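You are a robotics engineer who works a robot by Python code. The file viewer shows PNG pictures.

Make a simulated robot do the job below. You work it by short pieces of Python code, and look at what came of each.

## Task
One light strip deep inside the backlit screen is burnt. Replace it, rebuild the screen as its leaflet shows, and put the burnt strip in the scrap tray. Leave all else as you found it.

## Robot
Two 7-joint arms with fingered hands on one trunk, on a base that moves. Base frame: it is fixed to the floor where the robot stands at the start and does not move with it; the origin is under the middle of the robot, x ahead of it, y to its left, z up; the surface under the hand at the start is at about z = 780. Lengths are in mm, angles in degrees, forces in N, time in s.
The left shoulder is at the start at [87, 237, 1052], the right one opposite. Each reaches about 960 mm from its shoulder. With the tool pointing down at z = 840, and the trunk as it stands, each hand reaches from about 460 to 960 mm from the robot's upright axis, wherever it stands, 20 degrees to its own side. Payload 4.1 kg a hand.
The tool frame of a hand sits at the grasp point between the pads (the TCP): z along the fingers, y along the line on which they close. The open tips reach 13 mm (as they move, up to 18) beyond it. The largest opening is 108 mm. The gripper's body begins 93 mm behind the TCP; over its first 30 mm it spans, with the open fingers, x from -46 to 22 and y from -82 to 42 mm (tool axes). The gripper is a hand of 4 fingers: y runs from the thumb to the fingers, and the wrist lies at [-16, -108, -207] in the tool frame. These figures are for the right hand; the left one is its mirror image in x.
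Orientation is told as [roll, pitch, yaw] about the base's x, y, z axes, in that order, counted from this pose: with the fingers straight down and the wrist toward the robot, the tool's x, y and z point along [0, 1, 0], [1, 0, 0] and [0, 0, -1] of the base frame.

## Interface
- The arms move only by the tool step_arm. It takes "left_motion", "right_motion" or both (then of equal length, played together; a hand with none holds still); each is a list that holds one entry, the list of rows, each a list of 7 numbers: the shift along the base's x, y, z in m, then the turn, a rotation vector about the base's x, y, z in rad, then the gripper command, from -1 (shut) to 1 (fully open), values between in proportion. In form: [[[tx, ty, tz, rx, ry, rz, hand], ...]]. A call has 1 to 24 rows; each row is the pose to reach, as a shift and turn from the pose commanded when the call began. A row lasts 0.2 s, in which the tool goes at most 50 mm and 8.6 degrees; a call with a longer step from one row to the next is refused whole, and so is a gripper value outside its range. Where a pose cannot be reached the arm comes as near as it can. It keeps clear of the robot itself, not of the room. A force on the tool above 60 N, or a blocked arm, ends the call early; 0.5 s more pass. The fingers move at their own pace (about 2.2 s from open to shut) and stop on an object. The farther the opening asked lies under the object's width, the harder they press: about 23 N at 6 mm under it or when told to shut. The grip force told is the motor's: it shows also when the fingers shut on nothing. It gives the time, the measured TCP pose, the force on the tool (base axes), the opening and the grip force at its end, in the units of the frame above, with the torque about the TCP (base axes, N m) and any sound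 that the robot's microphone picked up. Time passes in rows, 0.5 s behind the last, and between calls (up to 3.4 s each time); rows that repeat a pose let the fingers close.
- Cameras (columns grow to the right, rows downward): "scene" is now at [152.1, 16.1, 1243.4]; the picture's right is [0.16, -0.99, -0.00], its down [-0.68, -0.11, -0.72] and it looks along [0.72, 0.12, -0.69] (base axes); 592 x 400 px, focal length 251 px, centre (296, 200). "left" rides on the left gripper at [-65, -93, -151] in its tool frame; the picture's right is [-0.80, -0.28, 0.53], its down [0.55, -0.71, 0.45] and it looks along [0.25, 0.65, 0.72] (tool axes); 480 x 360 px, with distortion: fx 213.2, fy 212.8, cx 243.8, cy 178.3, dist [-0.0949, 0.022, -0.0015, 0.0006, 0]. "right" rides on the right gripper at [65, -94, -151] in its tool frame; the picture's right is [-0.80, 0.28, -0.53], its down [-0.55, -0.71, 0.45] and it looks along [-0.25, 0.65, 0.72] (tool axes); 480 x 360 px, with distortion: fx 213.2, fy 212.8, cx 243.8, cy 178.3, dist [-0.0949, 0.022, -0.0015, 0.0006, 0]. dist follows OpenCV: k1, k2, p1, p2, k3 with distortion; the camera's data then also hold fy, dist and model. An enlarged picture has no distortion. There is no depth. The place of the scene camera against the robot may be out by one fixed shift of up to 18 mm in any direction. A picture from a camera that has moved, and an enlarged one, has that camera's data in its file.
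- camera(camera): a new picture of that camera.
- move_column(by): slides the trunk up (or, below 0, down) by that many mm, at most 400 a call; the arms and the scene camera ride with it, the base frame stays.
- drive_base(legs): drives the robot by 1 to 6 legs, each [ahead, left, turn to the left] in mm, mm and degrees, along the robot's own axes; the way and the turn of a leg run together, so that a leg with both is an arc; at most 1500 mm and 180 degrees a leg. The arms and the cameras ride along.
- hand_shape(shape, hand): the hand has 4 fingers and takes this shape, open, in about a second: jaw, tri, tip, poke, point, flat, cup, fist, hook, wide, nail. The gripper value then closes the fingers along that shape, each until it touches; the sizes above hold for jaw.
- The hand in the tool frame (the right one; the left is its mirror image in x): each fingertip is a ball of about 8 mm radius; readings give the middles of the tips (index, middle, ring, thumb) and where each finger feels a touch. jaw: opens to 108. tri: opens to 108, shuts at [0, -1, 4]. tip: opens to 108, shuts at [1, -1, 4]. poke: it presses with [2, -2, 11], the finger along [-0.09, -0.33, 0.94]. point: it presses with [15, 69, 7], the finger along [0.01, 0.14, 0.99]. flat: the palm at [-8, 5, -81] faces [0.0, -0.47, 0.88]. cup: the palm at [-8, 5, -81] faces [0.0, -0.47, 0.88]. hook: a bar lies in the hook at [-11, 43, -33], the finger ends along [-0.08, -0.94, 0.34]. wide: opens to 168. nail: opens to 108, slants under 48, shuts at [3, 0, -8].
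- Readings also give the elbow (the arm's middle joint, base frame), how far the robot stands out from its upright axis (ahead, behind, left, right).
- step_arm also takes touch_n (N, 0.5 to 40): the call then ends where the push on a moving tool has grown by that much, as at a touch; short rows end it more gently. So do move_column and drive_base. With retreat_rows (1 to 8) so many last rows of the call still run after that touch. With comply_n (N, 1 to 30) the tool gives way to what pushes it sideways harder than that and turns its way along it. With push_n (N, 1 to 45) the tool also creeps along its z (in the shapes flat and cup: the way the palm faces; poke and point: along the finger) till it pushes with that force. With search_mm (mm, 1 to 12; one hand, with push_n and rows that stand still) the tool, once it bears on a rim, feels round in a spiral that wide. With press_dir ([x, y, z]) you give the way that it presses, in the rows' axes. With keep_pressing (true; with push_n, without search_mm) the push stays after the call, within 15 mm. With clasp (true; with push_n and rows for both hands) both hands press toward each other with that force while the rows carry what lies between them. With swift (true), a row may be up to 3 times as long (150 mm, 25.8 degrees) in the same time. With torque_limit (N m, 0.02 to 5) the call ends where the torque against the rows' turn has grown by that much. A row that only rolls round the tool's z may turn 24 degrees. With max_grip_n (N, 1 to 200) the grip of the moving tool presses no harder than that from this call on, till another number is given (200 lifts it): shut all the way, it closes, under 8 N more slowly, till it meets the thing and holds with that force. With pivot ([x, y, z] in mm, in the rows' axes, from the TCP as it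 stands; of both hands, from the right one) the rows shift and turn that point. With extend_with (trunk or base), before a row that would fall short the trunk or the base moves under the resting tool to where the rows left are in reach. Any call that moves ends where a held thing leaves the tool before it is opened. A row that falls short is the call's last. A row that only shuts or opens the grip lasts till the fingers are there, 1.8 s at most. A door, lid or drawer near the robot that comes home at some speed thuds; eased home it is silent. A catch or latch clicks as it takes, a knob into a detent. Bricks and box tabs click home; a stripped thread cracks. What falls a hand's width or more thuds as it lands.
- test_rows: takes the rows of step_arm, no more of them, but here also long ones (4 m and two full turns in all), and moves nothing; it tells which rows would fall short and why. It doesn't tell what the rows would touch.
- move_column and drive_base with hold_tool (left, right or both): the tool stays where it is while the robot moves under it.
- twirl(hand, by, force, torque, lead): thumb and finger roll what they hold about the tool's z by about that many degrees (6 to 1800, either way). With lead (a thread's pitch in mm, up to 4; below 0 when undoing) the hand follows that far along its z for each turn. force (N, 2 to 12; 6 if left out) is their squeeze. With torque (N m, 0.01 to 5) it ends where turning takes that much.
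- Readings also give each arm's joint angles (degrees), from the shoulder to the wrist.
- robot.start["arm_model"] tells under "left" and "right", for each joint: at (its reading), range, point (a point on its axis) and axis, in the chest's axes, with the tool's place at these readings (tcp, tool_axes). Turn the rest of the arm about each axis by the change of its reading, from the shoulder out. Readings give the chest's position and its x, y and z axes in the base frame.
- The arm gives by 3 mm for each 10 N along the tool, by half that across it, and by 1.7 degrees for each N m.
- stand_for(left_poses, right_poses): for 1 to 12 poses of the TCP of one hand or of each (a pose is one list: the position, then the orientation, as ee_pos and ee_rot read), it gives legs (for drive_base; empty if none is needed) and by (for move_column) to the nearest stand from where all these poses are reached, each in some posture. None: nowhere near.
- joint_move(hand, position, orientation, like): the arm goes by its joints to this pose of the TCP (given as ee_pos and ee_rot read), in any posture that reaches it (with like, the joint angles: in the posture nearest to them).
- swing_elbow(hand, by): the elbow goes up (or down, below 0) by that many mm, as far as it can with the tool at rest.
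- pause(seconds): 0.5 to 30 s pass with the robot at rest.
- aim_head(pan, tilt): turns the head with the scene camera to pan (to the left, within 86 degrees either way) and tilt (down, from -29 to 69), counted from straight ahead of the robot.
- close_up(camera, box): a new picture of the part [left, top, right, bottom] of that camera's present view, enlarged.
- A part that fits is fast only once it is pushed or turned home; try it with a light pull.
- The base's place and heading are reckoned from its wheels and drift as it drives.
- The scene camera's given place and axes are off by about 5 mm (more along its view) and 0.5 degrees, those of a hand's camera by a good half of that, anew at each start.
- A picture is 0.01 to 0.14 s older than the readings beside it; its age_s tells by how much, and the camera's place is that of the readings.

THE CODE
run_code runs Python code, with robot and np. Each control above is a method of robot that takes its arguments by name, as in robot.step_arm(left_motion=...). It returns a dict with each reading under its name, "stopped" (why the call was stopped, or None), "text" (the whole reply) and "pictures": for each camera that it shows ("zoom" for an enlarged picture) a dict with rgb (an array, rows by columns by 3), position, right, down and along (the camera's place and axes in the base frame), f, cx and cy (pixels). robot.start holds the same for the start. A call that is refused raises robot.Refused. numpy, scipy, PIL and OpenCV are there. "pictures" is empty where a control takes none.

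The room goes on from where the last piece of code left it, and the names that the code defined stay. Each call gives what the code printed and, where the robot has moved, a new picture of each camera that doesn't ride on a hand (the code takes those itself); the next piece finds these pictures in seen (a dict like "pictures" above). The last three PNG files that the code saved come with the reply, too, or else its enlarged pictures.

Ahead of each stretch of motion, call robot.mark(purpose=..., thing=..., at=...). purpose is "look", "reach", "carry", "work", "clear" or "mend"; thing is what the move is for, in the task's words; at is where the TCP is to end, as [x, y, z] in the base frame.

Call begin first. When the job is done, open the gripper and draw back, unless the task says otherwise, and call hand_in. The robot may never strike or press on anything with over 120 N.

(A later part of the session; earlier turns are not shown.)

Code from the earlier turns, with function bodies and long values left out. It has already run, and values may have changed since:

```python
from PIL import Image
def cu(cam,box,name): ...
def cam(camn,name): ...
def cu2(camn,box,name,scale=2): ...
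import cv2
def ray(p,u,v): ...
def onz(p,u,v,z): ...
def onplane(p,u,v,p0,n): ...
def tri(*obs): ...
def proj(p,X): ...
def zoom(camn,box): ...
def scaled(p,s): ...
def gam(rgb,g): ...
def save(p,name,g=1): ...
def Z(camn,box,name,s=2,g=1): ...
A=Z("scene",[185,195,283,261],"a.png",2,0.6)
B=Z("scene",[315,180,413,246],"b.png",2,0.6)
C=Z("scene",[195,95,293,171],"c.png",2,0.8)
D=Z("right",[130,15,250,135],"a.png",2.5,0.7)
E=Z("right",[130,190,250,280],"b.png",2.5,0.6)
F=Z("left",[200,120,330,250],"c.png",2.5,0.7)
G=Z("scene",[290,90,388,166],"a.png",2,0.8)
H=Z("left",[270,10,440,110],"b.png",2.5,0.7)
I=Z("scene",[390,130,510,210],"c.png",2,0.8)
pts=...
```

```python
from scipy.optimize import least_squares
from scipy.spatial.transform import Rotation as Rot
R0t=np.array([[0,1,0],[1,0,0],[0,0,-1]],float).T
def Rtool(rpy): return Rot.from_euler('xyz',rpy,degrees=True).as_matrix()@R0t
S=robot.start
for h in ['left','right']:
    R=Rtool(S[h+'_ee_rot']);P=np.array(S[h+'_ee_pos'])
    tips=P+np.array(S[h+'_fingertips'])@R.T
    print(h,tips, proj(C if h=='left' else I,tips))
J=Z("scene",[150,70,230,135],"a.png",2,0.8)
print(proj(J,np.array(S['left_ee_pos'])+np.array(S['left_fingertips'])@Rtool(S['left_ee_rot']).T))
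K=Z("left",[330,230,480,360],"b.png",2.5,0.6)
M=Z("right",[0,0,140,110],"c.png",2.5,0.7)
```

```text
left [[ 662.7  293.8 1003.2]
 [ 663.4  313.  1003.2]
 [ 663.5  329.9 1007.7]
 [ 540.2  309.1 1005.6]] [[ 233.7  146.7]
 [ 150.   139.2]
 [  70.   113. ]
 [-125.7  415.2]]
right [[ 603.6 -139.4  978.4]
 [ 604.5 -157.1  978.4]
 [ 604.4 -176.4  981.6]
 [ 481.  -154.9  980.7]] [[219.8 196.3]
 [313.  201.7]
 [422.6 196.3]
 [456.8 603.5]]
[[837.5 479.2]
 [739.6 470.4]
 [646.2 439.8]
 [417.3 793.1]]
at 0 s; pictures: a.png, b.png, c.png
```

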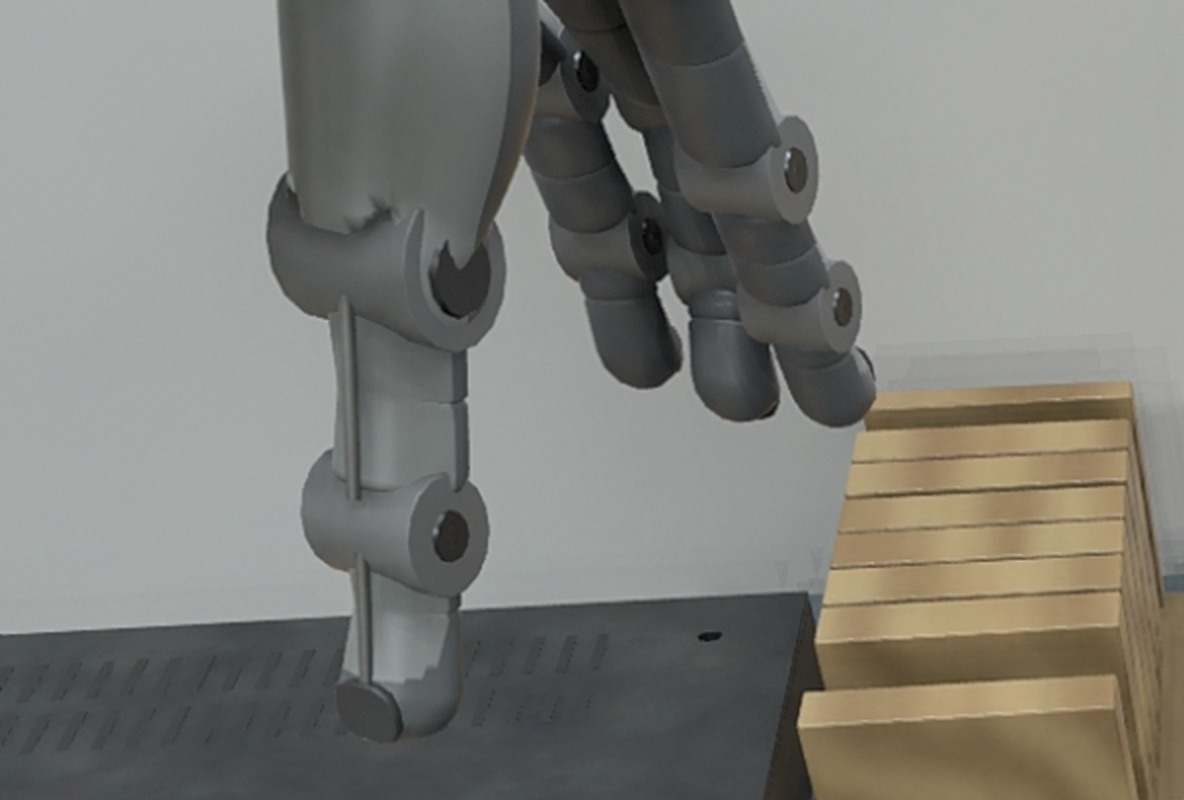

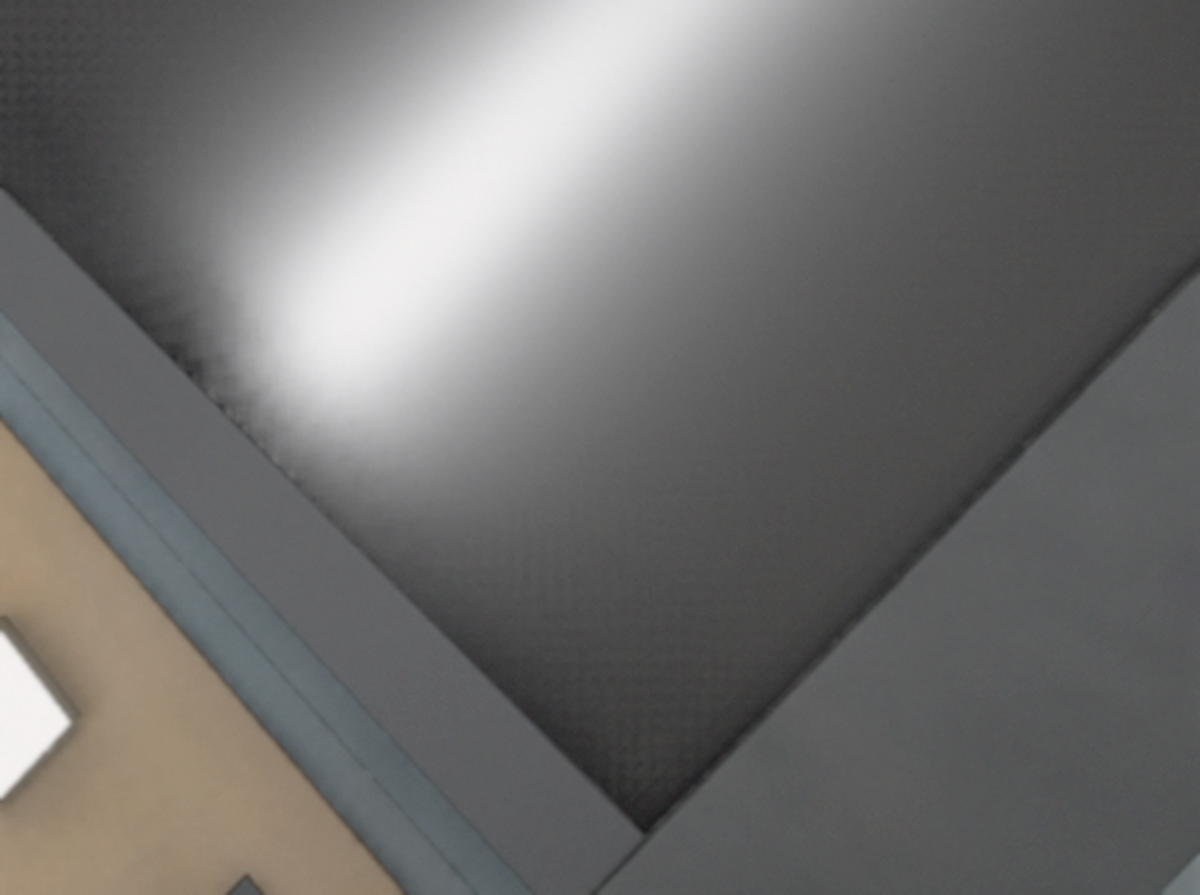

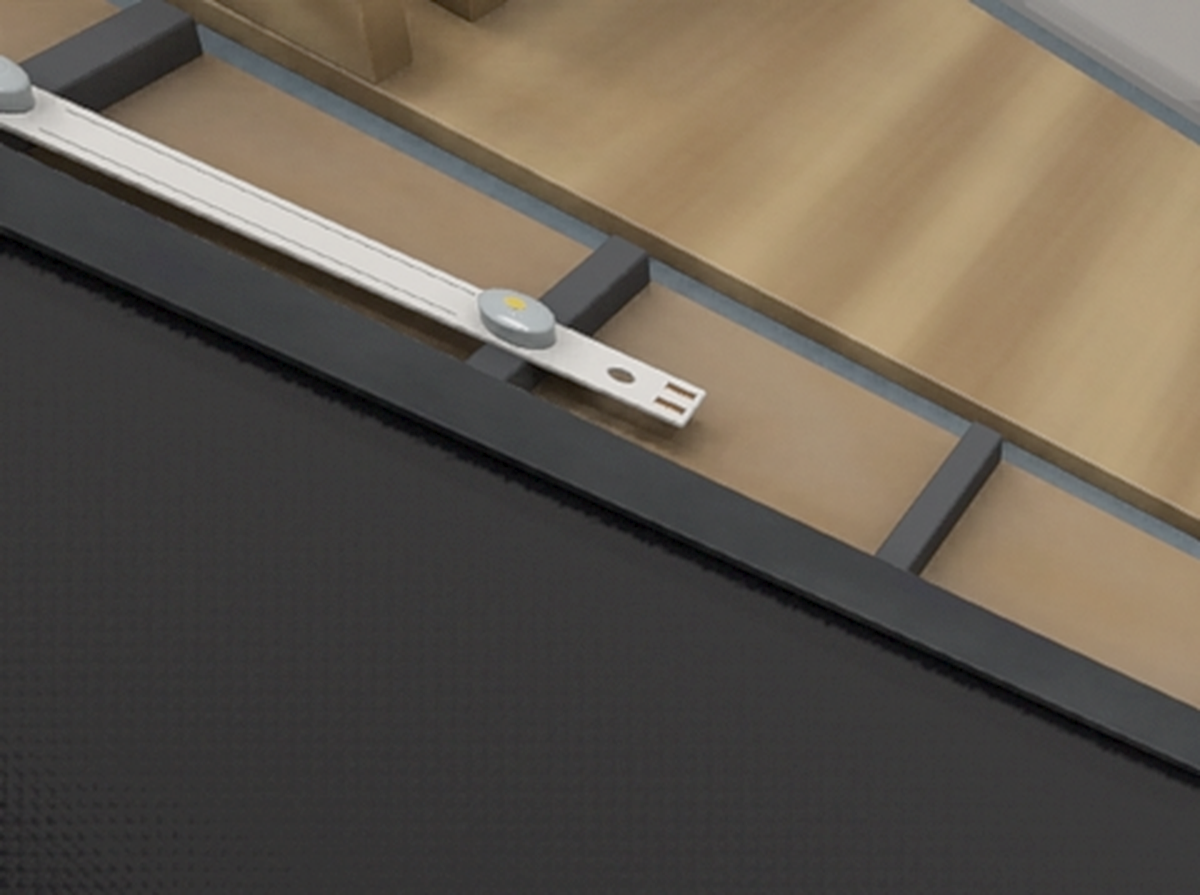

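```python
for p_ in [A,B,C,G,I,J]: p_['cam']='scene'
for p_ in [D,E,M]: p_['cam']='right'
for p_ in [F,H,K]: p_['cam']='left'
CAL={'scene':np.zeros(9),'left':np.zeros(6),'right':np.zeros(6)}
def corr(p,cal=None):
    cal=cal or CAL
    c=cal[p['cam']]
    Rm=np.stack([p['right'],p['down'],p['along']],1).astype(float)
    U,_,Vt=np.linalg.svd(Rm);Rm=U@Vt
    q=dict(p)
    pos=np.array(p['position'],float)+Rm@c[3:6]
    if p['cam']=='scene':
        hd=np.radians(p.get('heading',0.));pos=pos+Rot.from_euler('z',hd).apply(c[6:9])
    Rm=Rm@Rot.from_rotvec(np.radians(c[:3])).as_matrix()
    q['position']=pos;q['right'],q['down'],q['along']=Rm.T
    return q
pts['strip_h1'].append((M,621,375));pts['strip_c1'].append((M,706,393));pts['strip_c2'].append((M,682,426))
pts['bez_NLin']=[(A,263,364),(K,645,833)]
pts['rackL_bot_in']=[(C,503,537),(F,567,366),(M,377,83)]
pts['rackL_bot_in']=[(C,503,537),(M,377,83)]
tipsL=np.array(S['left_ee_pos'])+np.array(S['left_fingertips'])@Rtool(S['left_ee_rot']).T
tipsR=np.array(S['right_ee_pos'])+np.array(S['right_fingertips'])@Rtool(S['right_ee_rot']).T
known=[(J,832,385,tipsL[0]),(J,735,381,tipsL[1]),(J,640,349,tipsL[2]),(I,219,152,tipsR[0]),(I,316,162,tipsR[1]),(F,420,345,tipsL[0]),(F,328,405,tipsL[1])]
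groups=[['bez_FR','bez_FRin','bez_FL','bez_FLin','bez_NR','bez_NRin','bez_NLin'],
 ['rackR_front_top_in','rackR_front_top_out','rackR_front_top_back_in','rackR_2_top_in','rackR_back_top_in','rackR_7_back_in','rackL_front_top_in'],
 ['rackR_bot_out','rackL_bot_out'],['mat_FR','mat_FL'],['strip_h1','strip_h2','strip_c1','strip_c2','strip_c3'],['rackR_bot_in','rackL_bot_in']]
names=list(pts)
X0=np.array([tri(*pts[k])[0] for k in names])
def unpack(x): return {'scene':x[:9],'left':x[9:15],'right':x[15:21]},x[21:].reshape(-1,3)
def res(x):
    cal,X=unpack(x);r=[]
    for k,Xk in zip(names,X):
        for p,u,v in pts[k]:
            r+=list((proj(corr(p,cal),Xk)[0]-[u,v])/2.0)
    for p,u,v,Xk in known: r+=list((proj(corr(p,cal),Xk)[0]-[u,v])/8.0)
    for g in groups:
        z=X[[names.index(k) for k in g],2]; r+=list((z-z.mean())/0.3)
    r+=list(cal['scene']/[.4,.4,.4,3,3,5,10,10,10])
    for h in ['left','right']: r+=list(cal[h]/[.25,.25,.25,2,2,3])
    return np.array(r)
sol=least_squares(res,np.r_[np.zeros(21),X0.ravel()],loss='soft_l1')
cal,X=unpack(sol.x);CAL={k:v.copy() for k,v in cal.items()}
np.set_printoptions(precision=2,suppress=True)
print(CAL,sol.cost)
for k,Xk in zip(names,X): print(k,Xk,[np.round(proj(corr(p),Xk)[0]-[u,v],1) for p,u,v in pts[k]])
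for p,u,v,Xk in known: print(proj(corr(p),Xk)[0]-[u,v])
PT=dict(zip(names,X))
```

```text
{'scene': array([ 0.04,  0.62, -0.75, -0.33,  0.78,  0.36, -6.2 ,  2.95, -9.95]), 'left': array([-0.01, -0.24,  0.52, -0.4 ,  0.14, -1.9 ]), 'right': array([-0.01, -0.08, -0.06,  0.71,  1.26,  6.63])} 17.006229601327256
bez_FR [819.26 -66.93 828.01] [array([-0.8, -0.2]), array([1.2, 1.4]), array([-0.2,  0.6])]
bez_FRin [792.76 -54.05 827.88] [array([-2.1, -0.7]), array([0.5, 0.2]), array([ 0.7, -0.4])]
bez_FL [681.78 348.28 827.94] [array([ 0.9, -0.3]), array([-0.5,  0.9])]
bez_FLin [668.27 322.42 827.93] [array([ 0.2, -0.3]), array([-0. ,  0.3])]
bez_NR [ 553.97 -154.15  827.94] [array([0.8, 0. ]), array([-0.6, -0.4])]
bez_NRlow [ 553.29 -153.9   814.74] [array([-0.7, -0.2]), array([0.5, 0.4])]
bez_NRin [ 582.63 -123.43  827.99] [array([0.6, 1.3]), array([-0.2, -1. ])]
rackR_front_top_in [919.89  38.33 855.44] [array([ 0.1, -0.8]), array([-0.2,  0.6]), array([-0. ,  0.3])]
rackR_front_top_out [944.4  -34.52 855.43] [array([-0.3, -0.6]), array([-0.1,  0.5]), array([ 0.1, -0. ])]
rackR_front_top_back_in [936.57  43.87 855.47] [array([0.4, 0.3]), array([-0.5,  0.6]), array([-0.7, -0.3])]
rackR_2_top_in [961.99  52.39 855.52] [array([-0.1,  0.3]), array([0.6, 0.9]), array([-0.6,  0.8])]
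rackR_back_top_in [1113.64  102.49  855.38] [array([0.9, 2.2]), array([-0.5, -2.8]), array([-0.2, -1.3])]
rackR_7_back_in [1088.74   93.67  855.36] [array([0.8, 0.1]), array([-1.3, -1.1]), array([ 0.2, -1.1])]
rackR_bot_in [922.11  38.28 789.05] [array([ 0.4, -0.2]), array([ 1.1, -0.4]), array([0.2, 2.9])]
rackR_bot_out [945.91 -34.96 781.41] [array([-0. , -0.5]), array([0.3, 1.1]), array([-0.3,  0.7])]
mat_FR [929.9  -36.27 784.68] [array([-1.3,  0.8]), array([ 0.6, -0. ]), array([ 0.1, -0.9])]
rackL_front_top_in [825.34 323.53 855.43] [array([-1.3,  0.7]), array([ 0.4, -1.7])]
rackL_bot_out [802.64 398.04 781.34] [array([-1.9, -0.8]), array([ 2.2, -0.9])]
mat_FL [789.32 389.44 784.69] [array([ 1. , -0.1]), array([-0.7,  0.9])]
strip_h1 [785.24 226.45 795.53] [array([-0.2,  0.2]), array([-0.1, -0.6]), array([-0.2,  0.2])]
strip_h2 [736.69 346.74 795.55] [array([0.4, 0.4]), array([-0.5,  0.1])]
strip_c1 [798.07 215.33 795.54] [array([-0.7,  0.4]), array([ 0.3, -0.1]), array([ 0.5, -0.3])]
strip_c2 [783.2  209.43 795.48] [array([-0.7,  0.1]), array([ 0.8, -0.8]), array([-0.1, -0.4])]
strip_c3 [738.54 363.77 795.55] [array([0.4, 0.6]), array([-0.6,  0. ])]
leaflet [975.89 -69.87 784.72] [array([ 1.1, -2.2]), array([-0.9,  0.6]), array([0.1, 1.1])]
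bez_NLin [458.58 253.4  827.93] [array([-0.2, -0.1]), array([ 0.1, -0.1])]
rackL_bot_in [827.04 324.08 788.99] [array([ 0.5, -0.6]), array([-0.4,  0.1])]
[1.87 6.89]
[-0.26  0.66]
[ 0.45 -0.02]
[4.47 0.38]
[ 0.25 -3.02]
[-0.19 -1.34]
[-2.55  2.65]
at 0 s; pictures: none, as the robot has not moved
```

```python
TH=np.radians(18.25)
def mkframe(o,th):
    return dict(o=np.array([o[0],o[1],0.]),R=Rot.from_euler('z',th).as_matrix(),th=th)
ctr=(PT['bez_NR']+PT['bez_FL'])/2
FR=mkframe(ctr,TH)
def W(p): return FR['o']+np.array(p,float)@FR['R'].T
def Sx(p): return (np.array(p,float)-FR['o'])@FR['R']
for k in PT: print(k,Sx(PT[k]))
print('robot',Sx([0,0,0]))
def ortho(plist,z,urange,vrange,res,name=None,g=1,grid=50):
    us=np.arange(urange[1],urange[0],-res);vs=np.arange(vrange[1],vrange[0],-res)
    U,V=np.meshgrid(us,vs,indexing='ij')
    P=W(np.stack([U,V,np.full_like(U,z)],-1).reshape(-1,3))
    out=np.zeros(U.shape+(3,),np.uint8)
    for p in plist:
        q=corr(p); uv=proj(q,P).reshape(U.shape+(2,)).astype(np.float32)
        zz=((P-q['position'])@q['along']).reshape(U.shape)
        h,w=p['rgb'].shape[:2]
        m=(uv[...,0]>=0)&(uv[...,0]<=w-1)&(uv[...,1]>=0)&(uv[...,1]<=h-1)&(zz>0)
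        im=cv2.remap(p['rgb'],uv[...,0],uv[...,1],cv2.INTER_CUBIC)
        out[m]=im[m]
    out=np.ascontiguousarray(gam(out,g))
    if grid:
        for u in np.arange(np.ceil(urange[0]/grid)*grid,urange[1],grid):
            y=int(round((urange[1]-u)/res));cv2.line(out,(0,y),(12,y),(255,255,0),1);cv2.putText(out,str(int(u)),(14,y+4),0,0.4,(255,255,0),1)
            for v in np.arange(np.ceil(vrange[0]/grid)*grid,vrange[1],grid):
                x=int(round((vrange[1]-v)/res));cv2.drawMarker(out,(x,y),(255,0,255),cv2.MARKER_CROSS,5,1)
        for v in np.arange(np.ceil(vrange[0]/grid)*grid,vrange[1],grid):
            x=int(round((vrange[1]-v)/res));cv2.line(out,(x,0),(x,10),(255,255,0),1);cv2.putText(out,str(int(v)),(x-12,24),0,0.4,(255,255,0),1)
    if name: Image.fromarray(out).save(name)
    return out
HEAD=[0.]
def zoom(camn,box):
    p=robot.close_up(camera=camn,box=[float(b) for b in box])["pictures"]["zoom"];p['cam']=camn;p['heading']=HEAD[0];return p
tiles=[zoom('scene',[x,y,x+197,y+133]) for x in (0,132,264,395) for y in (90,180)]
o=ortho(tiles,781,(-250,550),(-850,850),1.2,'a.png',0.8,100)
N=Z("scene",[205,98,245,128],"b.png",2,0.8)
O=Z("right",[190,20,235,70],"c.png",2.5,0.8)
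```

```text
bez_FR [ 139.9  -218.81  828.01]
bez_FRin [ 118.77 -198.28  827.88]
bez_FL [139.36 218.57 827.94]
bez_FLin [118.44 198.24 827.93]
bez_NR [-139.36 -218.57  827.94]
bez_NRlow [-139.92 -218.11  814.74]
bez_NRin [-102.52 -198.36  827.99]
rackR_front_top_in [ 268.43 -150.36  855.44]
rackR_front_top_out [ 268.9  -227.22  855.43]
rackR_front_top_back_in [ 286.   -150.33  855.47]
rackR_2_top_in [ 312.81 -150.19  855.52]
rackR_back_top_in [ 472.53 -150.1   855.38]
rackR_7_back_in [ 446.12 -150.68  855.36]
rackR_bot_in [ 270.53 -151.1   789.05]
rackR_bot_out [ 270.19 -228.11  781.41]
mat_FR [ 254.58 -224.35  784.68]
rackL_front_top_in [267.96 150.11 855.43]
rackL_bot_out [269.72 227.98 781.34]
mat_FL [254.39 223.98 784.69]
strip_h1 [199.46  70.46 795.53]
strip_h2 [191.03 199.91 795.55]
strip_c1 [208.17  55.89 795.54]
strip_c2 [192.2   54.94 795.48]
strip_c3 [198.12 215.51 795.55]
leaflet [ 287.73 -270.65  784.72]
bez_NLin [-102.32  198.36  827.93]
rackL_bot_in [269.74 150.09 788.99]
robot [-617.19  101.31    0.  ]
at 0 s; pictures: a.png, b.png, c.png
```

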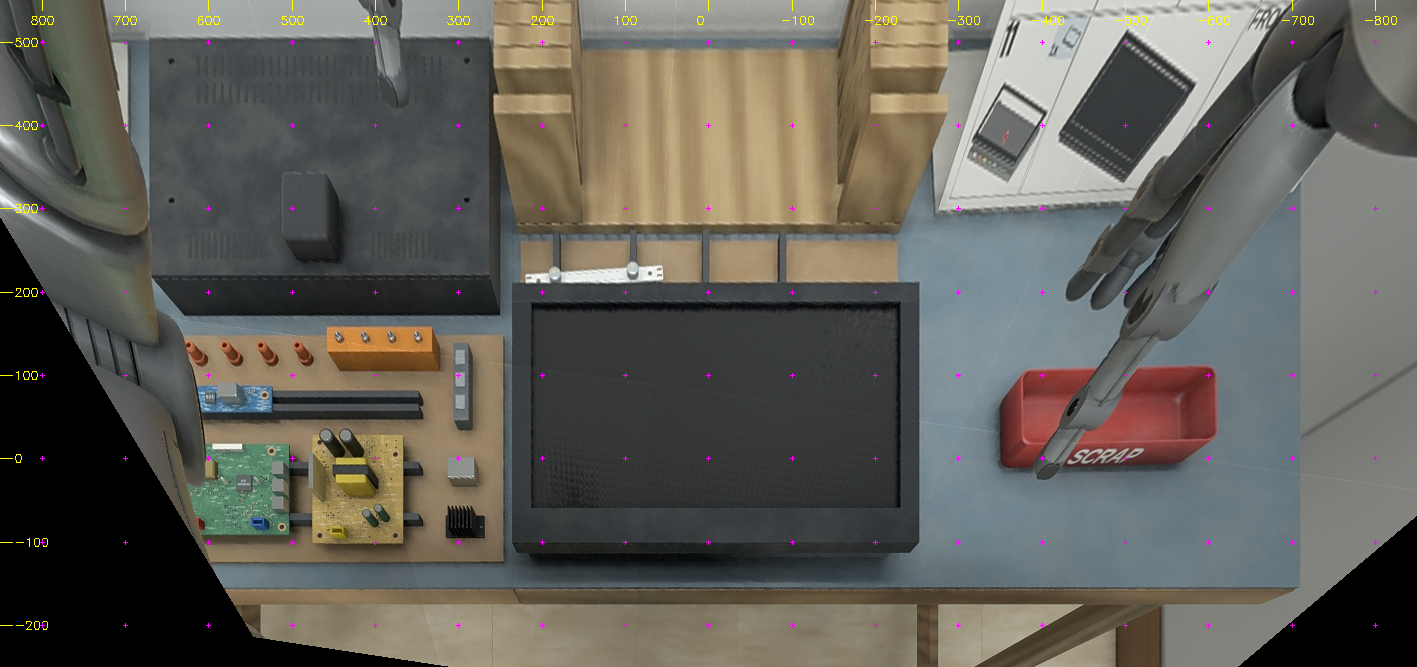

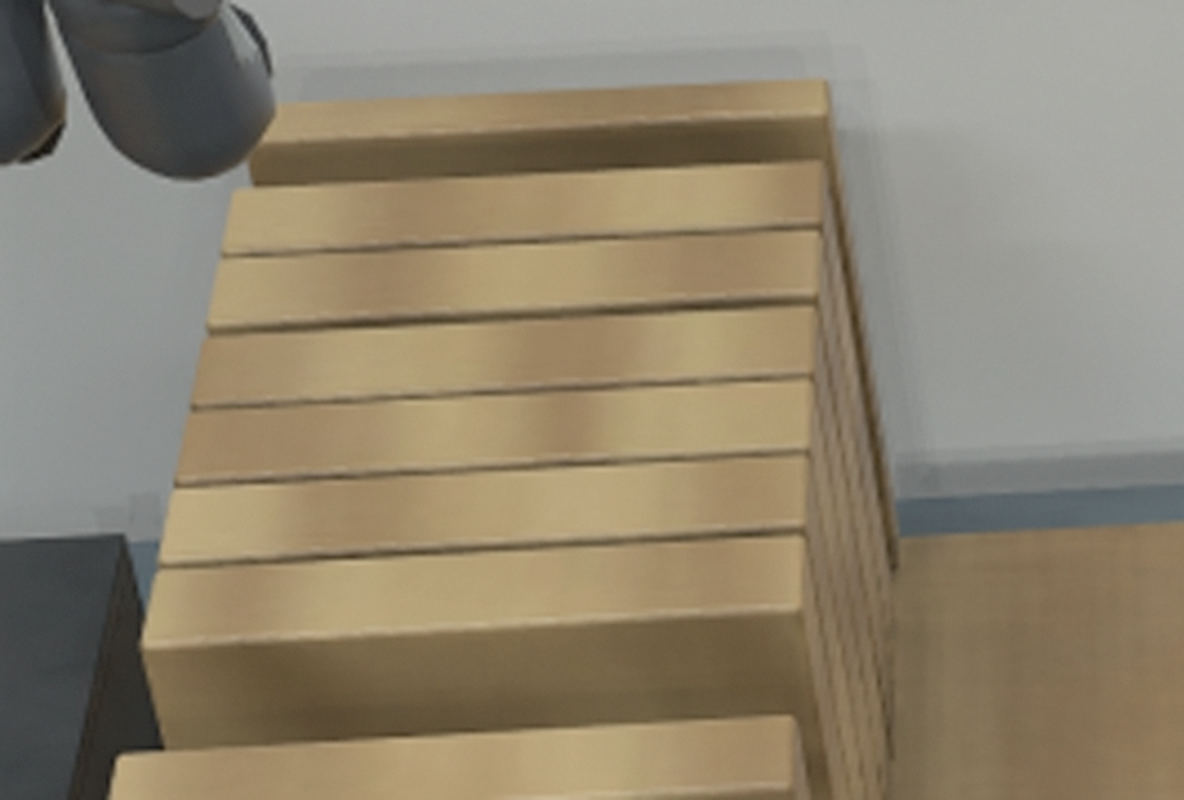

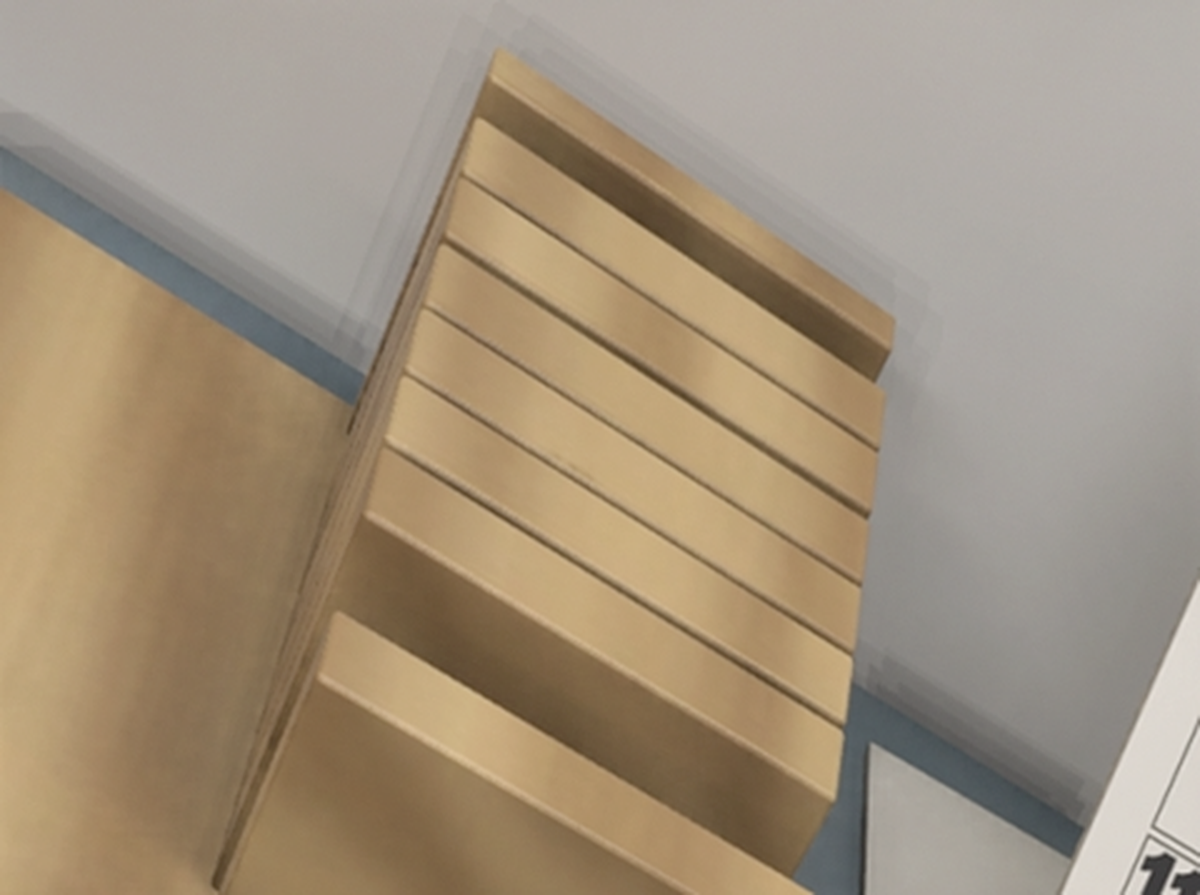

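```python
AM=S['arm_model']
def rotax(a,t):
    K=np.array([[0,-a[2],a[1]],[a[2],0,-a[0]],[-a[1],a[0],0]]);return np.eye(3)+np.sin(t)*K+(1-np.cos(t))*K@K
for h in AM:
    m=AM[h];m['A']=np.array(m['axis']);m['A']/=np.linalg.norm(m['A'],axis=1)[:,None];m['P']=np.array(m['point']);m['lo'],m['hi']=np.array(m['range']).T
def fk(h,q,full=False):
    m=AM[h];R=np.eye(3);t=np.zeros(3);ax=[];ps=[]
    for i in range(7):
        ax.append(R@m['A'][i]);ps.append(R@m['P'][i]+t)
        Ri=rotax(m['A'][i],np.radians(q[i]-m['at'][i]));t=R@(m['P'][i]-Ri@m['P'][i])+t;R=R@Ri
    p=R@np.array(m['tcp'])+t;Rt=R@np.array(m['tool_axes']).T
    return (p,Rt,np.array(ax),np.array(ps)) if full else (p,Rt)
def ik(h,p,Rt,q0,it=120,center=0.02):
    m=AM[h];q=np.array(q0,float);mid=(m['lo']+m['hi'])/2;half=(m['hi']-m['lo'])/2
    for k in range(it):
        pc,Rc,ax,ps=fk(h,q,True)
        e=np.r_[(p-pc)/300,Rot.from_matrix(Rt@Rc.T).as_rotvec()]
        Jc=np.vstack([np.cross(ax,pc-ps).T/300,ax.T])
        Ji=Jc.T@np.linalg.inv(Jc@Jc.T+1e-3*np.eye(6))
        n=np.linalg.norm(e)
        dq=Ji@(e*min(1,0.3/max(n,1e-9)))
        if k<it-10:
            x=(q-mid)/half; dq+=(np.eye(7)-Ji@Jc)@(-center*10*x**5)
        q=np.clip(q+np.degrees(dq),m['lo'],m['hi'])
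    pc,Rc,ax,ps=fk(h,q,True)
    return q,np.linalg.norm(p-pc),np.degrees(Rot.from_matrix(Rt@Rc.T).magnitude()),min(np.min(q-m['lo']),np.min(m['hi']-q)),ps
def iks(h,p,Rt,n=12,seed=0):
    rng=np.random.default_rng(seed);m=AM[h];out=[]
    for i in range(n):
        q0=m['lo']+(m['hi']-m['lo'])*rng.uniform(.15,.85,7)
        q,ep,er,mg,ps=ik(h,p,Rt,q0,80)
        if ep<2 and er<1 and not any(np.abs(q-o[0]).max()<15 for o in out): out.append((q,mg,ps[3]))
    return sorted(out,key=lambda o:-o[1])
def Rz(a): return Rot.from_euler('z',a,degrees=True).as_matrix()
def Ry(a): return Rot.from_euler('y',a,degrees=True).as_matrix()
def Rx(a): return Rot.from_euler('x',a,degrees=True).as_matrix()
np.set_printoptions(precision=0,suppress=True)
import time;t0=time.time()
for nm,Rt in [('thumb below',Ry(-80)@R0t),('thumb top',Ry(-90)@R0t@Rz(180))]:
  for x in (480,600,900):
    for y in (-100,100):
      print(nm,x,y)
      for o in iks('right',np.array([x,y,820-1044.]),Rt,8)[:3]: print('   ',o[0],round(o[1]),o[2])
print(time.time()-t0)
```

```text
thumb below 480 -100
    [  3.  30. -54. 117. -99. -61. 102.] 27 [ 107. -408. -343.]
    [-30. -16. -32. 128.   0.  12. -29.] 7 [ -78. -108. -332.]
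    [ -19.    9.  -35.  139.   84.   25. -100.] 5 [ -39. -275. -368.]
thumb below 480 100
    [  16.    4.  -68.   96. -100.  -72.   91.] 27 [ 187. -233. -365.]
    [   8.    3.  -66.  119.   83.   63. -111.] 25 [ 134. -226. -378.]
    [  -9.   -8.  -57.  118.   69.   42. -105.] 15 [  30. -161. -374.]
thumb below 600 -100
    [ 16.  28. -49. 103. -92. -57. 108.] 41 [ 196. -392. -329.]
    [ 13.  28. -44. 126. 102.  55. -99.] 18 [ 177. -393. -335.]
    [-10. -18. -17. 121.  42.   2. -65.] 5 [  42. -112. -361.]
thumb below 600 100
    [ 29.   5. -62.  83. -90. -71. 100.] 28 [ 271. -229. -328.]
    [  22.    3.  -56.  107.   93.   62. -105.] 26 [ 231. -223. -348.]
thumb below 900 -100
    [ 46.  13. -35.  63.  90.  42. -63.] 36 [ 373. -267. -241.]
    [ 55.  18. -59.  36. -89. -54. 150.] 22 [ 407. -279. -193.]
    [ 43.  -9.   3.  55.  27.  25. -36.] 14 [ 340. -148. -263.]
thumb below 900 100
thumb top 480 -100
    [  12.   10.  -55.  140.  -31. -106. -136.] 4 [ 166. -274. -370.]
    [  97.   30. -105.  140. -145.  100.  137.] 4 [ 465. -274.   81.]
thumb top 480 100
    [ 112.    2. -101.  110. -126.   90.  139.] 25 [424. -70. 116.]
    [ 115.    3. -116.  128.   48.  -89.  -18.] 16 [421. -72. 129.]
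    [  19.  -14.  -65.  111.  -40. -106. -127.] 9 [ 190. -115. -342.]
thumb top 600 -100
    [  90.   43.  -96.  124. -148.   84.  113.] 16 [ 446. -364.   59.]
    [  37.   30.  -60.  129.   -4. -100. -107.] 15 [ 320. -381. -258.]
    [ 70.  45. -97. 133.  12. -93. -67.] 11 [ 417. -417.  -57.]
thumb top 600 100
    [ 106.   11. -103.   97. -131.   79.  123.] 33 [ 450. -130.  102.]
    [  96.   15. -108.  113.   35.  -89.  -46.] 26 [ 467. -179.   40.]
    [  74.   14.  -89.  110.   20. -102.  -69.] 13 [ 452. -218. -101.]
thumb top 900 -100
    [  66.   27.  -68.   70.   22.  -57. -107.] 50 [ 440. -311. -115.]
    [  89.   29.  -98.   55. -126.   39.   73.] 38 [ 468. -282.   29.]
thumb top 900 100
    [ 83.  -0. -90.  37.  38. -50. -97.] 23 [ 440. -108.  -67.]
    [  90.   -5.  -93.   11. -113.   40.   54.] 9 [431. -69. -29.]
5.365146636962891
at 0 s; pictures: none, as the robot has not moved
```

```python
def Rclasp(h,phi=30,lev=5):
    s=1 if h=='left' else -1
    out=np.array([0,s,0.]);dn=np.array([0,0,-1.]);c,si=np.cos(np.radians(phi)),np.sin(np.radians(phi))
    y=out*c+dn*si;z=dn*c-out*si
    return Ry(lev)@np.stack([np.cross(y,z),y,z],1)
def Rtab(yaw=0,tilt=0): return Rz(yaw)@Ry(tilt)@Ry(-90)@R0t@Rz(180)
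np.set_printoptions(precision=1,suppress=True)
for h,sg in (('right',1),('left',-1)):
    print(h,np.array([[9*sg,61,4],[-10*sg,62,4],[-28*sg,62,0],[-7*sg,-61,2]])@Rclasp(h,30,-5).T)
np.set_printoptions(precision=0,suppress=True)
def ev(h,p,Rt,stand,dz,n=8):
    pp=np.array(p,float)-[stand[0],stand[1],1044+dz]
    o=iks(h,pp,Rt,n)
    return [(a,round(b),c+[0,0,1044+dz]) for a,b,c in o[:2]]
stand=(-620,-110)
for dz in (0,150):
  print('dz',dz)
  for nm,h,p,Rt in [('bezL','left',(0,173,848),Rclasp('left',30,-5)),('bezR','right',(0,-173,848),Rclasp('right',30,-5)),
     ('parkL','left',(10,173-460,818),Rclasp('left',30,-5)),('parkR','right',(10,-173-460,818),Rclasp('right',30,-5)),
     ('tabW','left',(-128,165,815),Rtab()),('stackW','left',(240,165,870),Rtab()),('tabW','left',(-128,165,815),Rtab(35)),('stackW','left',(240,165,870),Rtab(35)),
     ('tabG','left',(-128,0,815),Rtab()),('stackG','left',(240,0,870),Rtab()),
     ('tabP','right',(-128,-100,815),Rtab()),('stackP','right',(240,-100,870),Rtab()),('strip','left',(195,135,795),R0t)]:
    print(nm,h,*ev(h,p,Rt,stand,dz,6))
```

```text
right [[ 11.9 -50.8 -33.1]
 [ -7.  -51.7 -35.2]
 [-25.2 -53.7 -33.3]
 [ -9.5  53.8  28. ]]
left [[ 11.9  50.8 -33.1]
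 [ -7.   51.7 -35.2]
 [-25.2  53.7 -33.3]
 [ -9.5 -53.8  28. ]]
dz 0
bezL left (array([ 89.,  70., -90.,  91., -86.,  79., -52.]), 36, array([ 341.,  509., 1146.])) (array([ 113.,  -18.,  123.,  114.,   88.,   73., -163.]), 5, array([ 395.,    8., 1123.]))
bezR right (array([ 99.,  45., -95.,  86., -81.,  79., -31.]), 36, array([ 437., -359., 1163.]))
parkL left (array([102.,   9., -95.,  51., -75.,  81., -30.]), 32, array([ 453.,  126., 1118.]))
parkR right (array([ 73.,  82., -82.,  69., -84.,  75., -88.]), 40, array([ 269., -570., 1108.])) (array([ 86.,  10., 100.,  69., -81., -86.,  28.]), 29, array([ 470., -225., 1030.]))
tabW left
stackW left (array([  63.,   53.,  -69.,   91.,   30.,  -53., -109.]), 53, array([383., 467., 984.])) (array([  79.,   56.,  -81.,   75., -128.,   42.,   58.]), 36, array([ 401.,  454., 1075.]))
tabW left (array([   6.,    0.,  -29.,  133.,  -46., -105., -139.]), 10, array([134., 223., 667.])) (array([  92.,   48., -107.,  135., -136.,  104.,  146.]), 9, array([ 432.,  392., 1122.]))
stackW left (array([  88.,   40., -104.,   79.,   45.,  -71.,  -68.]), 43, array([ 451.,  354., 1083.])) (array([  94.,   37., -103.,   59., -123.,   64.,   93.]), 41, array([ 457.,  322., 1119.]))
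tabG left (array([  95.,   34., -104.,  140., -148.,   99.,  133.]), 4, array([ 462.,  304., 1115.])) (array([  14.,   14.,  -55.,  140.,  -27., -105., -132.]), 4, array([179., 301., 682.]))
stackG left (array([ 80.,  39., -89.,  87.,  31., -58., -89.]), 57, array([ 449.,  361., 1035.])) (array([  67.,   34.,  -68.,   85.,   24.,  -66., -105.]), 49, array([435., 354., 952.]))
tabP right (array([ 105.,   14., -104.,  123., -135.,   94.,  140.]), 21, array([ 455., -155., 1146.])) (array([  16.,   -4.,  -60.,  124.,  -37., -105., -133.]), 10, array([ 183., -181.,  682.]))
stackP right (array([ 84.,  24., -90.,  76.,  33., -62., -88.]), 47, array([ 469., -257., 1028.])) (array([  71.,   18.,  -68.,   73.,   21.,  -70., -104.]), 41, array([ 454., -248.,  947.]))
strip left (array([  82.,   50.,  -84.,   58., -100.,   47., -147.]), 25, array([ 423.,  419., 1073.])) (array([ 87., -14.,  90.,  60., -55., -64., -32.]), 9, array([431.,  75., 998.]))
dz 150
bezL left (array([ 73.,  64., -88.,  87., -96.,  69., -49.]), 46, array([ 361.,  503., 1207.])) (array([ 89., -23., 112.,  87., -80., -72.,  41.]), 0, array([ 399.,   23., 1135.]))
bezR right (array([ 84.,  38., -94.,  82., -94.,  72., -28.]), 43, array([ 454., -349., 1209.]))
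parkL left (array([ 87.,   1., -94.,  42., -88.,  75., -31.]), 24, array([ 447.,  110., 1158.])) (array([  53.,  -22.,  -25.,   54.,    4., -106.,  138.]), 1, array([331.,  37., 988.]))
parkR right (array([ 58.,  74., -80.,  62., -87.,  62., -88.]), 53, array([ 290., -560., 1180.])) (array([ 70.,   7.,  95.,  63., -66., -80.,  33.]), 30, array([ 445., -236., 1072.]))
tabW left (array([  1.,  54., -56., 128., -25., -64., -99.]), 16, array([ 92., 532., 948.])) (array([ 15.,  62., -74., 129., -26., -68., -83.]), 15, array([ 156.,  558., 1000.]))
stackW left (array([  52.,   43.,  -70.,   77.,   14.,  -42., -104.]), 66, array([ 370.,  435., 1043.])) (array([  65.,   47.,  -76.,   66., -144.,   35.,   64.]), 20, array([ 405.,  430., 1123.]))
tabW left (array([  -5.,   12.,  -36.,  117.,  -43.,  -86., -113.]), 27, array([ 56., 297., 815.])) (array([  74.,   39., -111.,  121., -153.,  103.,  147.]), 11, array([ 435.,  380., 1137.]))
stackW left (array([ 66.,  30., -87.,  62.,  24., -69., -73.]), 46, array([ 433.,  331., 1075.])) (array([ 50.,  17., -44.,  54.,  -6., -71., -98.]), 40, array([392., 281., 979.]))
tabG left (array([  15.,   31.,  -72.,  123.,  -29.,  -86., -101.]), 21, array([177., 406., 866.])) (array([  81.,   23., -119.,  125., -164.,   97.,  139.]), 0, array([ 465.,  267., 1149.]))
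stackG left (array([  54.,   25.,  -67.,   71.,    9.,  -54., -103.]), 48, array([ 403.,  321., 1008.])) (array([  82.,   28., -100.,   61., -142.,   41.,   89.]), 22, array([ 465.,  291., 1172.]))
tabP right (array([  17.,   12.,  -73.,  110.,  -33.,  -91., -105.]), 24, array([ 190., -282.,  832.])) (array([  87.,    6., -114.,  110., -151.,   94.,  141.]), 13, array([ 456., -145., 1155.]))
stackP right (array([ 68.,  14., -87.,  59.,  18., -54., -88.]), 37, array([ 440., -226., 1059.])) (array([  60.,   10.,  -68.,   56.,    7.,  -56., -101.]), 33, array([ 415., -213., 1011.]))
strip left (array([  72.,   41.,  -89.,   47., -101.,   34., -148.]), 24, array([ 433.,  386., 1141.])) (array([ 73., -13.,  86.,  50., -48., -50., -30.]), 10, array([ 420.,  105., 1069.]))
at 0 s; pictures: none, as the robot has not moved
```

```python
Q=Z("scene",[380,258,592,400],"a.png",2,0.6)
P0=dict(S['pictures']['scene']);P0['cam']='scene'
for uv in [(424,333),(447,400),(473,286),(555,362),(592,400)]:
    print(uv,[Sx(onz(corr(P0),*uv,z)) for z in (0,150,300)])
```

```text
(424, 333) [array([-156., -594.,    0.]), array([-195., -513.,  150.]), array([-233., -432.,  300.])]
(447, 400) [array([-397., -556.,    0.]), array([-407., -479.,  150.]), array([-416., -403.,  300.])]
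(473, 286) [array([  20., -975.,    0.]), array([ -40., -848.,  150.]), array([-100., -720.,  300.])]
(555, 362) [array([ -351., -1096.,     0.]), array([-366., -953.,  150.]), array([-381., -811.,  300.])]
(592, 400) [array([ -486., -1124.,     0.]), array([-485., -979.,  150.]), array([-483., -833.,  300.])]
at 0 s; pictures: a.png
```

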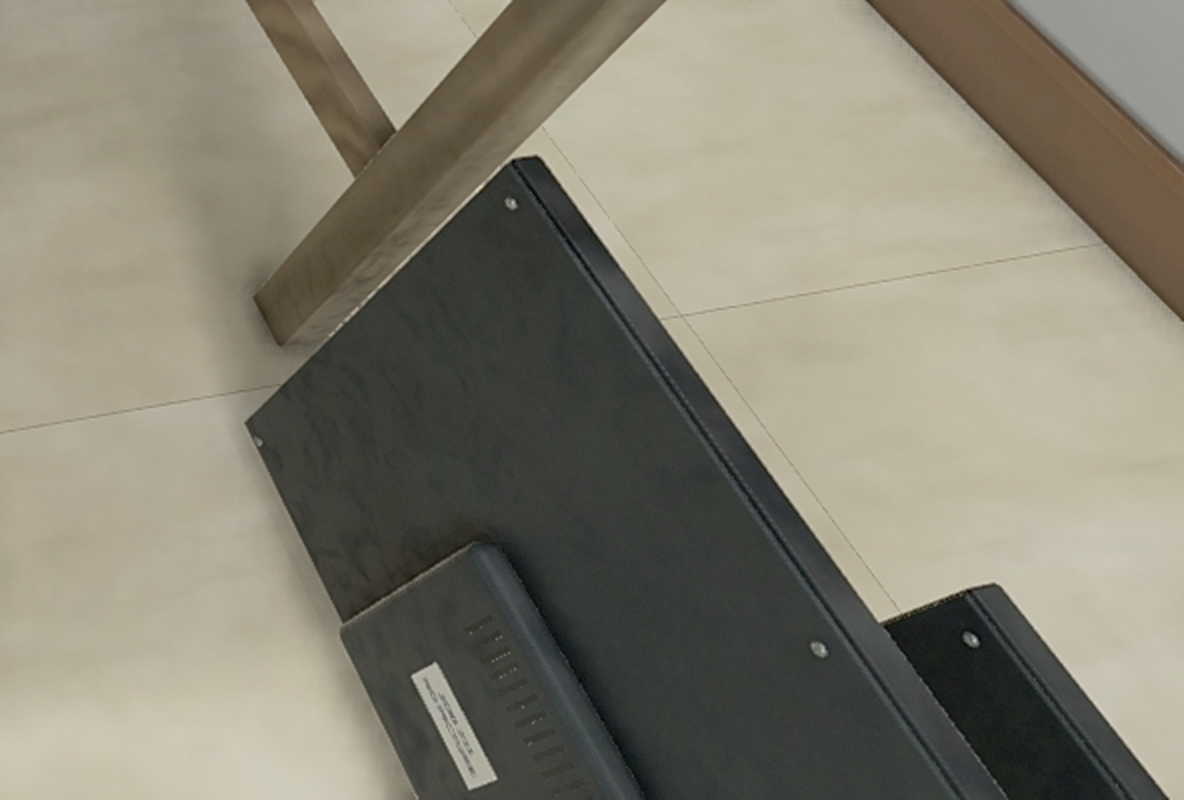

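```python
np.set_printoptions(precision=1,suppress=True)
ST={'r':S};LOG=[]
def upd(r,show=True):
    if 'left_ee_pos' in r:
        ST['r']=r;LOG.append({k:v for k,v in r.items() if k!='pictures'});HEAD[0]=r['robot x, y, heading'][2]
    if show: brief(r)
    return r
def pose(h,r=None):
    r=r or ST['r'];return np.array(r[h+'_ee_pos'],float),Rtool(r[h+'_ee_rot'])
def spose(h,r=None):
    p,R=pose(h,r);return Sx(p),FR['R'].T@R
def stips(h,r=None):
    r=r or ST['r'];p,R=spose(h,r);return p+np.array(r[h+'_fingertips'])@R.T
STD=set(S.keys())
def brief(r,hands=('left','right')):
    print('t',r.get('time_s'),'stopped:',r.get('stopped'))
    for h in hands:
        p,R=spose(h,r)
        print(' ',h,'S',p,'F',np.array(r[h+'_force'])@FR['R'],'T',np.round(np.array(r[h+'_ft_torque'])@FR['R'],2).tolist(),'open',r[h+'_opening'],'grip',r[h+'_grasp_force'],'q',np.round(r[h+'_joint angles']).astype(int).tolist())
    for k in r:
        if k not in STD: print('  ',k,r[k])
robot.mark(purpose="reach",thing="backlit screen",at=[float(x) for x in W([0,0,980])])
r=upd(robot.drive_base(legs=[[25.7,-210.5,18.25]]));print(r['text'])
r=upd(robot.move_column(by=150,hold_tool="both"));print(r['text'])
```

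```text
t 1.8 stopped: None
  left S [ -22.6  186.7 1008.2] F [0.7 0.5 0.3] T [-0.02, 0.01, 0.0] open 107.4 grip 0.2 q [53, 55, -13, 125, 60, -113, 52]
  right S [ -86.6 -264.7  983. ] F [ 0.7  0.5 -0.1] T [-0.03, 0.04, -0.01] open 107.5 grip 0.2 q [81, 62, -46, 118, -109, 98, -112]
time_s: 1.8
left_ee_pos: [537.9, 267.3, 1008.2]
left_ee_rot: [-0.1, 0.2, 18.0]
left_force: [0.5, 0.7, 0.3]
left_ft_torque: [-0.02, 0.0, 0.0]
left_opening: 107.4
left_grasp_force: 0.2
left_shape: jaw
left_fingertips: [[-8.7, 61.3, 4.4], [10.5, 62.0, 4.4], [27.4, 62.1, -0.1], [6.4, -61.2, 2.2]]
left_joint angles: [52.8, 55.2, -12.9, 124.9, 60.5, -113.2, 51.9]
left_elbow: [233.8, 377.5, 964.0]
right_ee_pos: [618.5, -181.4, 983.0]
right_ee_rot: [-0.1, 0.1, 18.0]
right_force: [0.5, 0.7, -0.1]
right_ft_torque: [-0.04, 0.03, -0.01]
right_opening: 107.5
right_grasp_force: 0.2
right_shape: jaw
right_fingertips: [[8.7, 61.4, 3.8], [-9.0, 62.3, 3.8], [-28.3, 62.2, 0.6], [-6.8, -61.2, 1.7]]
right_joint angles: [80.8, 61.9, -46.3, 118.1, -108.8, 97.6, -111.6]
right_elbow: [567.1, -552.6, 1113.4]
trunk travel left (down, up): [-550.0, 390.0]
robot x, y, heading: [61.6, -209.9, 17.9]
stands out: [685.0, 289.0, 589.0, 557.0]
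chest position: [61.6, -204.0, 1043.3]
chest axes: [[0.9513, 0.3081, -0.0038], [-0.3081, 0.9514, -0.0018], [0.0031, 0.0029, 1.0]]
head pan, tilt: [9.2, 43.4]
t 4.5 stopped: None
  left S [ -23.1  184.1 1006.4] F [ 0.4 -0.  -0.1] T [0.05, -0.02, 0.01] open 107.4 grip 0.1 q [35, 52, -19, 128, 44, -100, 50]
  right S [ -87.7 -264.8  982.1] F [-0.  -0.1 -0.9] T [0.02, 0.0, 0.03] open 107.5 grip 0.0 q [67, 59, -54, 124, -125, 89, -106]
time_s: 4.5
left_ee_pos: [538.3, 264.7, 1006.4]
left_ee_rot: [-0.1, 0.2, 17.9]
left_force: [0.4, 0.1, -0.1]
left_ft_torque: [0.05, 0.0, 0.01]
left_opening: 107.4
left_grasp_force: 0.1
left_shape: jaw
left_fingertips: [[-8.7, 61.3, 4.4], [10.5, 62.0, 4.4], [27.4, 62.1, -0.1], [6.4, -61.2, 2.2]]
left_joint angles: [34.6, 52.3, -19.1, 128.2, 44.3, -99.6, 49.7]
left_elbow: [176.5, 366.4, 1020.9]
right_ee_pos: [617.5, -181.9, 982.1]
right_ee_rot: [0.0, 0.1, 17.9]
right_force: [0.0, -0.1, -0.9]
right_ft_torque: [0.02, 0.01, 0.03]
right_opening: 107.5
right_grasp_force: 0.0
right_shape: jaw
right_fingertips: [[8.7, 61.4, 3.8], [-9.0, 62.3, 3.8], [-28.3, 62.2, 0.6], [-6.8, -61.2, 1.7]]
right_joint angles: [67.1, 59.4, -54.4, 124.0, -125.4, 89.2, -105.8]
right_elbow: [566.3, -563.7, 1175.7]
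trunk travel left (down, up): [-700.0, 240.0]
robot x, y, heading: [61.5, -209.9, 17.9]
stands out: [685.0, 289.0, 596.0, 565.0]
chest position: [62.1, -206.9, 1190.3]
chest axes: [[0.9515, 0.3076, -0.0039], [-0.3076, 0.9515, -0.0003], [0.0036, 0.0015, 1.0]]
head pan, tilt: [9.2, 43.4]
at 4 s; pictures: scene
```

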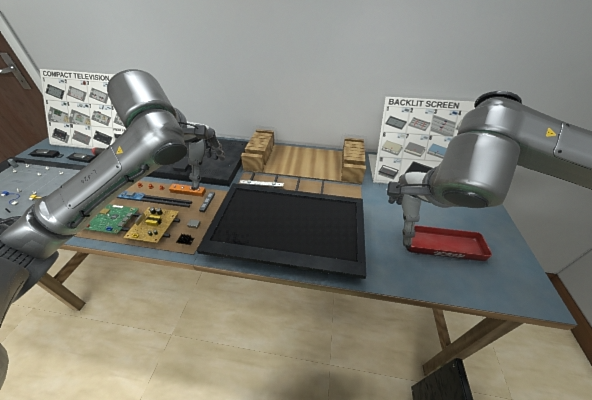

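```python
def Z(camn,box,name=None,s=2,g=1):
    p=scaled(zoom(camn,box),s)
    if name: save(p,name,g)
    return p
def full(camn):
    p=robot.camera(camera=camn)["pictures"][camn];p['cam']=camn;p['heading']=HEAD[0];return p
def boxfor(camn,Ps,margin=10,p=None):
    p=p or full(camn);uv=proj(corr(p),W(np.array(Ps,float)));h,w=p['rgb'].shape[:2]
    lo=uv.min(0)-margin;hi=uv.max(0)+margin
    return [max(0,lo[0]),max(0,lo[1]),min(w,hi[0]),min(h,hi[1])]
def ZP(camn,Ps,name=None,s=2,g=1,margin=10): return Z(camn,boxfor(camn,Ps,margin),name,s,g)
def mosaic(ims,name,cols=2):
    h=max(i.shape[0] for i in ims);w=max(i.shape[1] for i in ims);rows=(len(ims)+cols-1)//cols
    out=np.zeros((h*rows,w*cols,3),np.uint8)
    for k,i in enumerate(ims): out[(k//cols)*h:(k//cols)*h+i.shape[0],(k%cols)*w:(k%cols)*w+i.shape[1]]=i
    Image.fromarray(out).save(name)
def hands(name='c.png',g=0.8,s=1.5):
    l,r=full('left'),full('right');mosaic([gam(scaled(l,s)['rgb'],g),gam(scaled(r,s)['rgb'],g)],name);return l,r
A2=Z('scene',[188,170,380,290],'a.png',2.5,0.7)
B2=Z('scene',[370,85,510,195],'b.png',2,0.9)
l2,r2=hands()
```

```text
at 4 s; pictures: a.png, b.png, c.png
```

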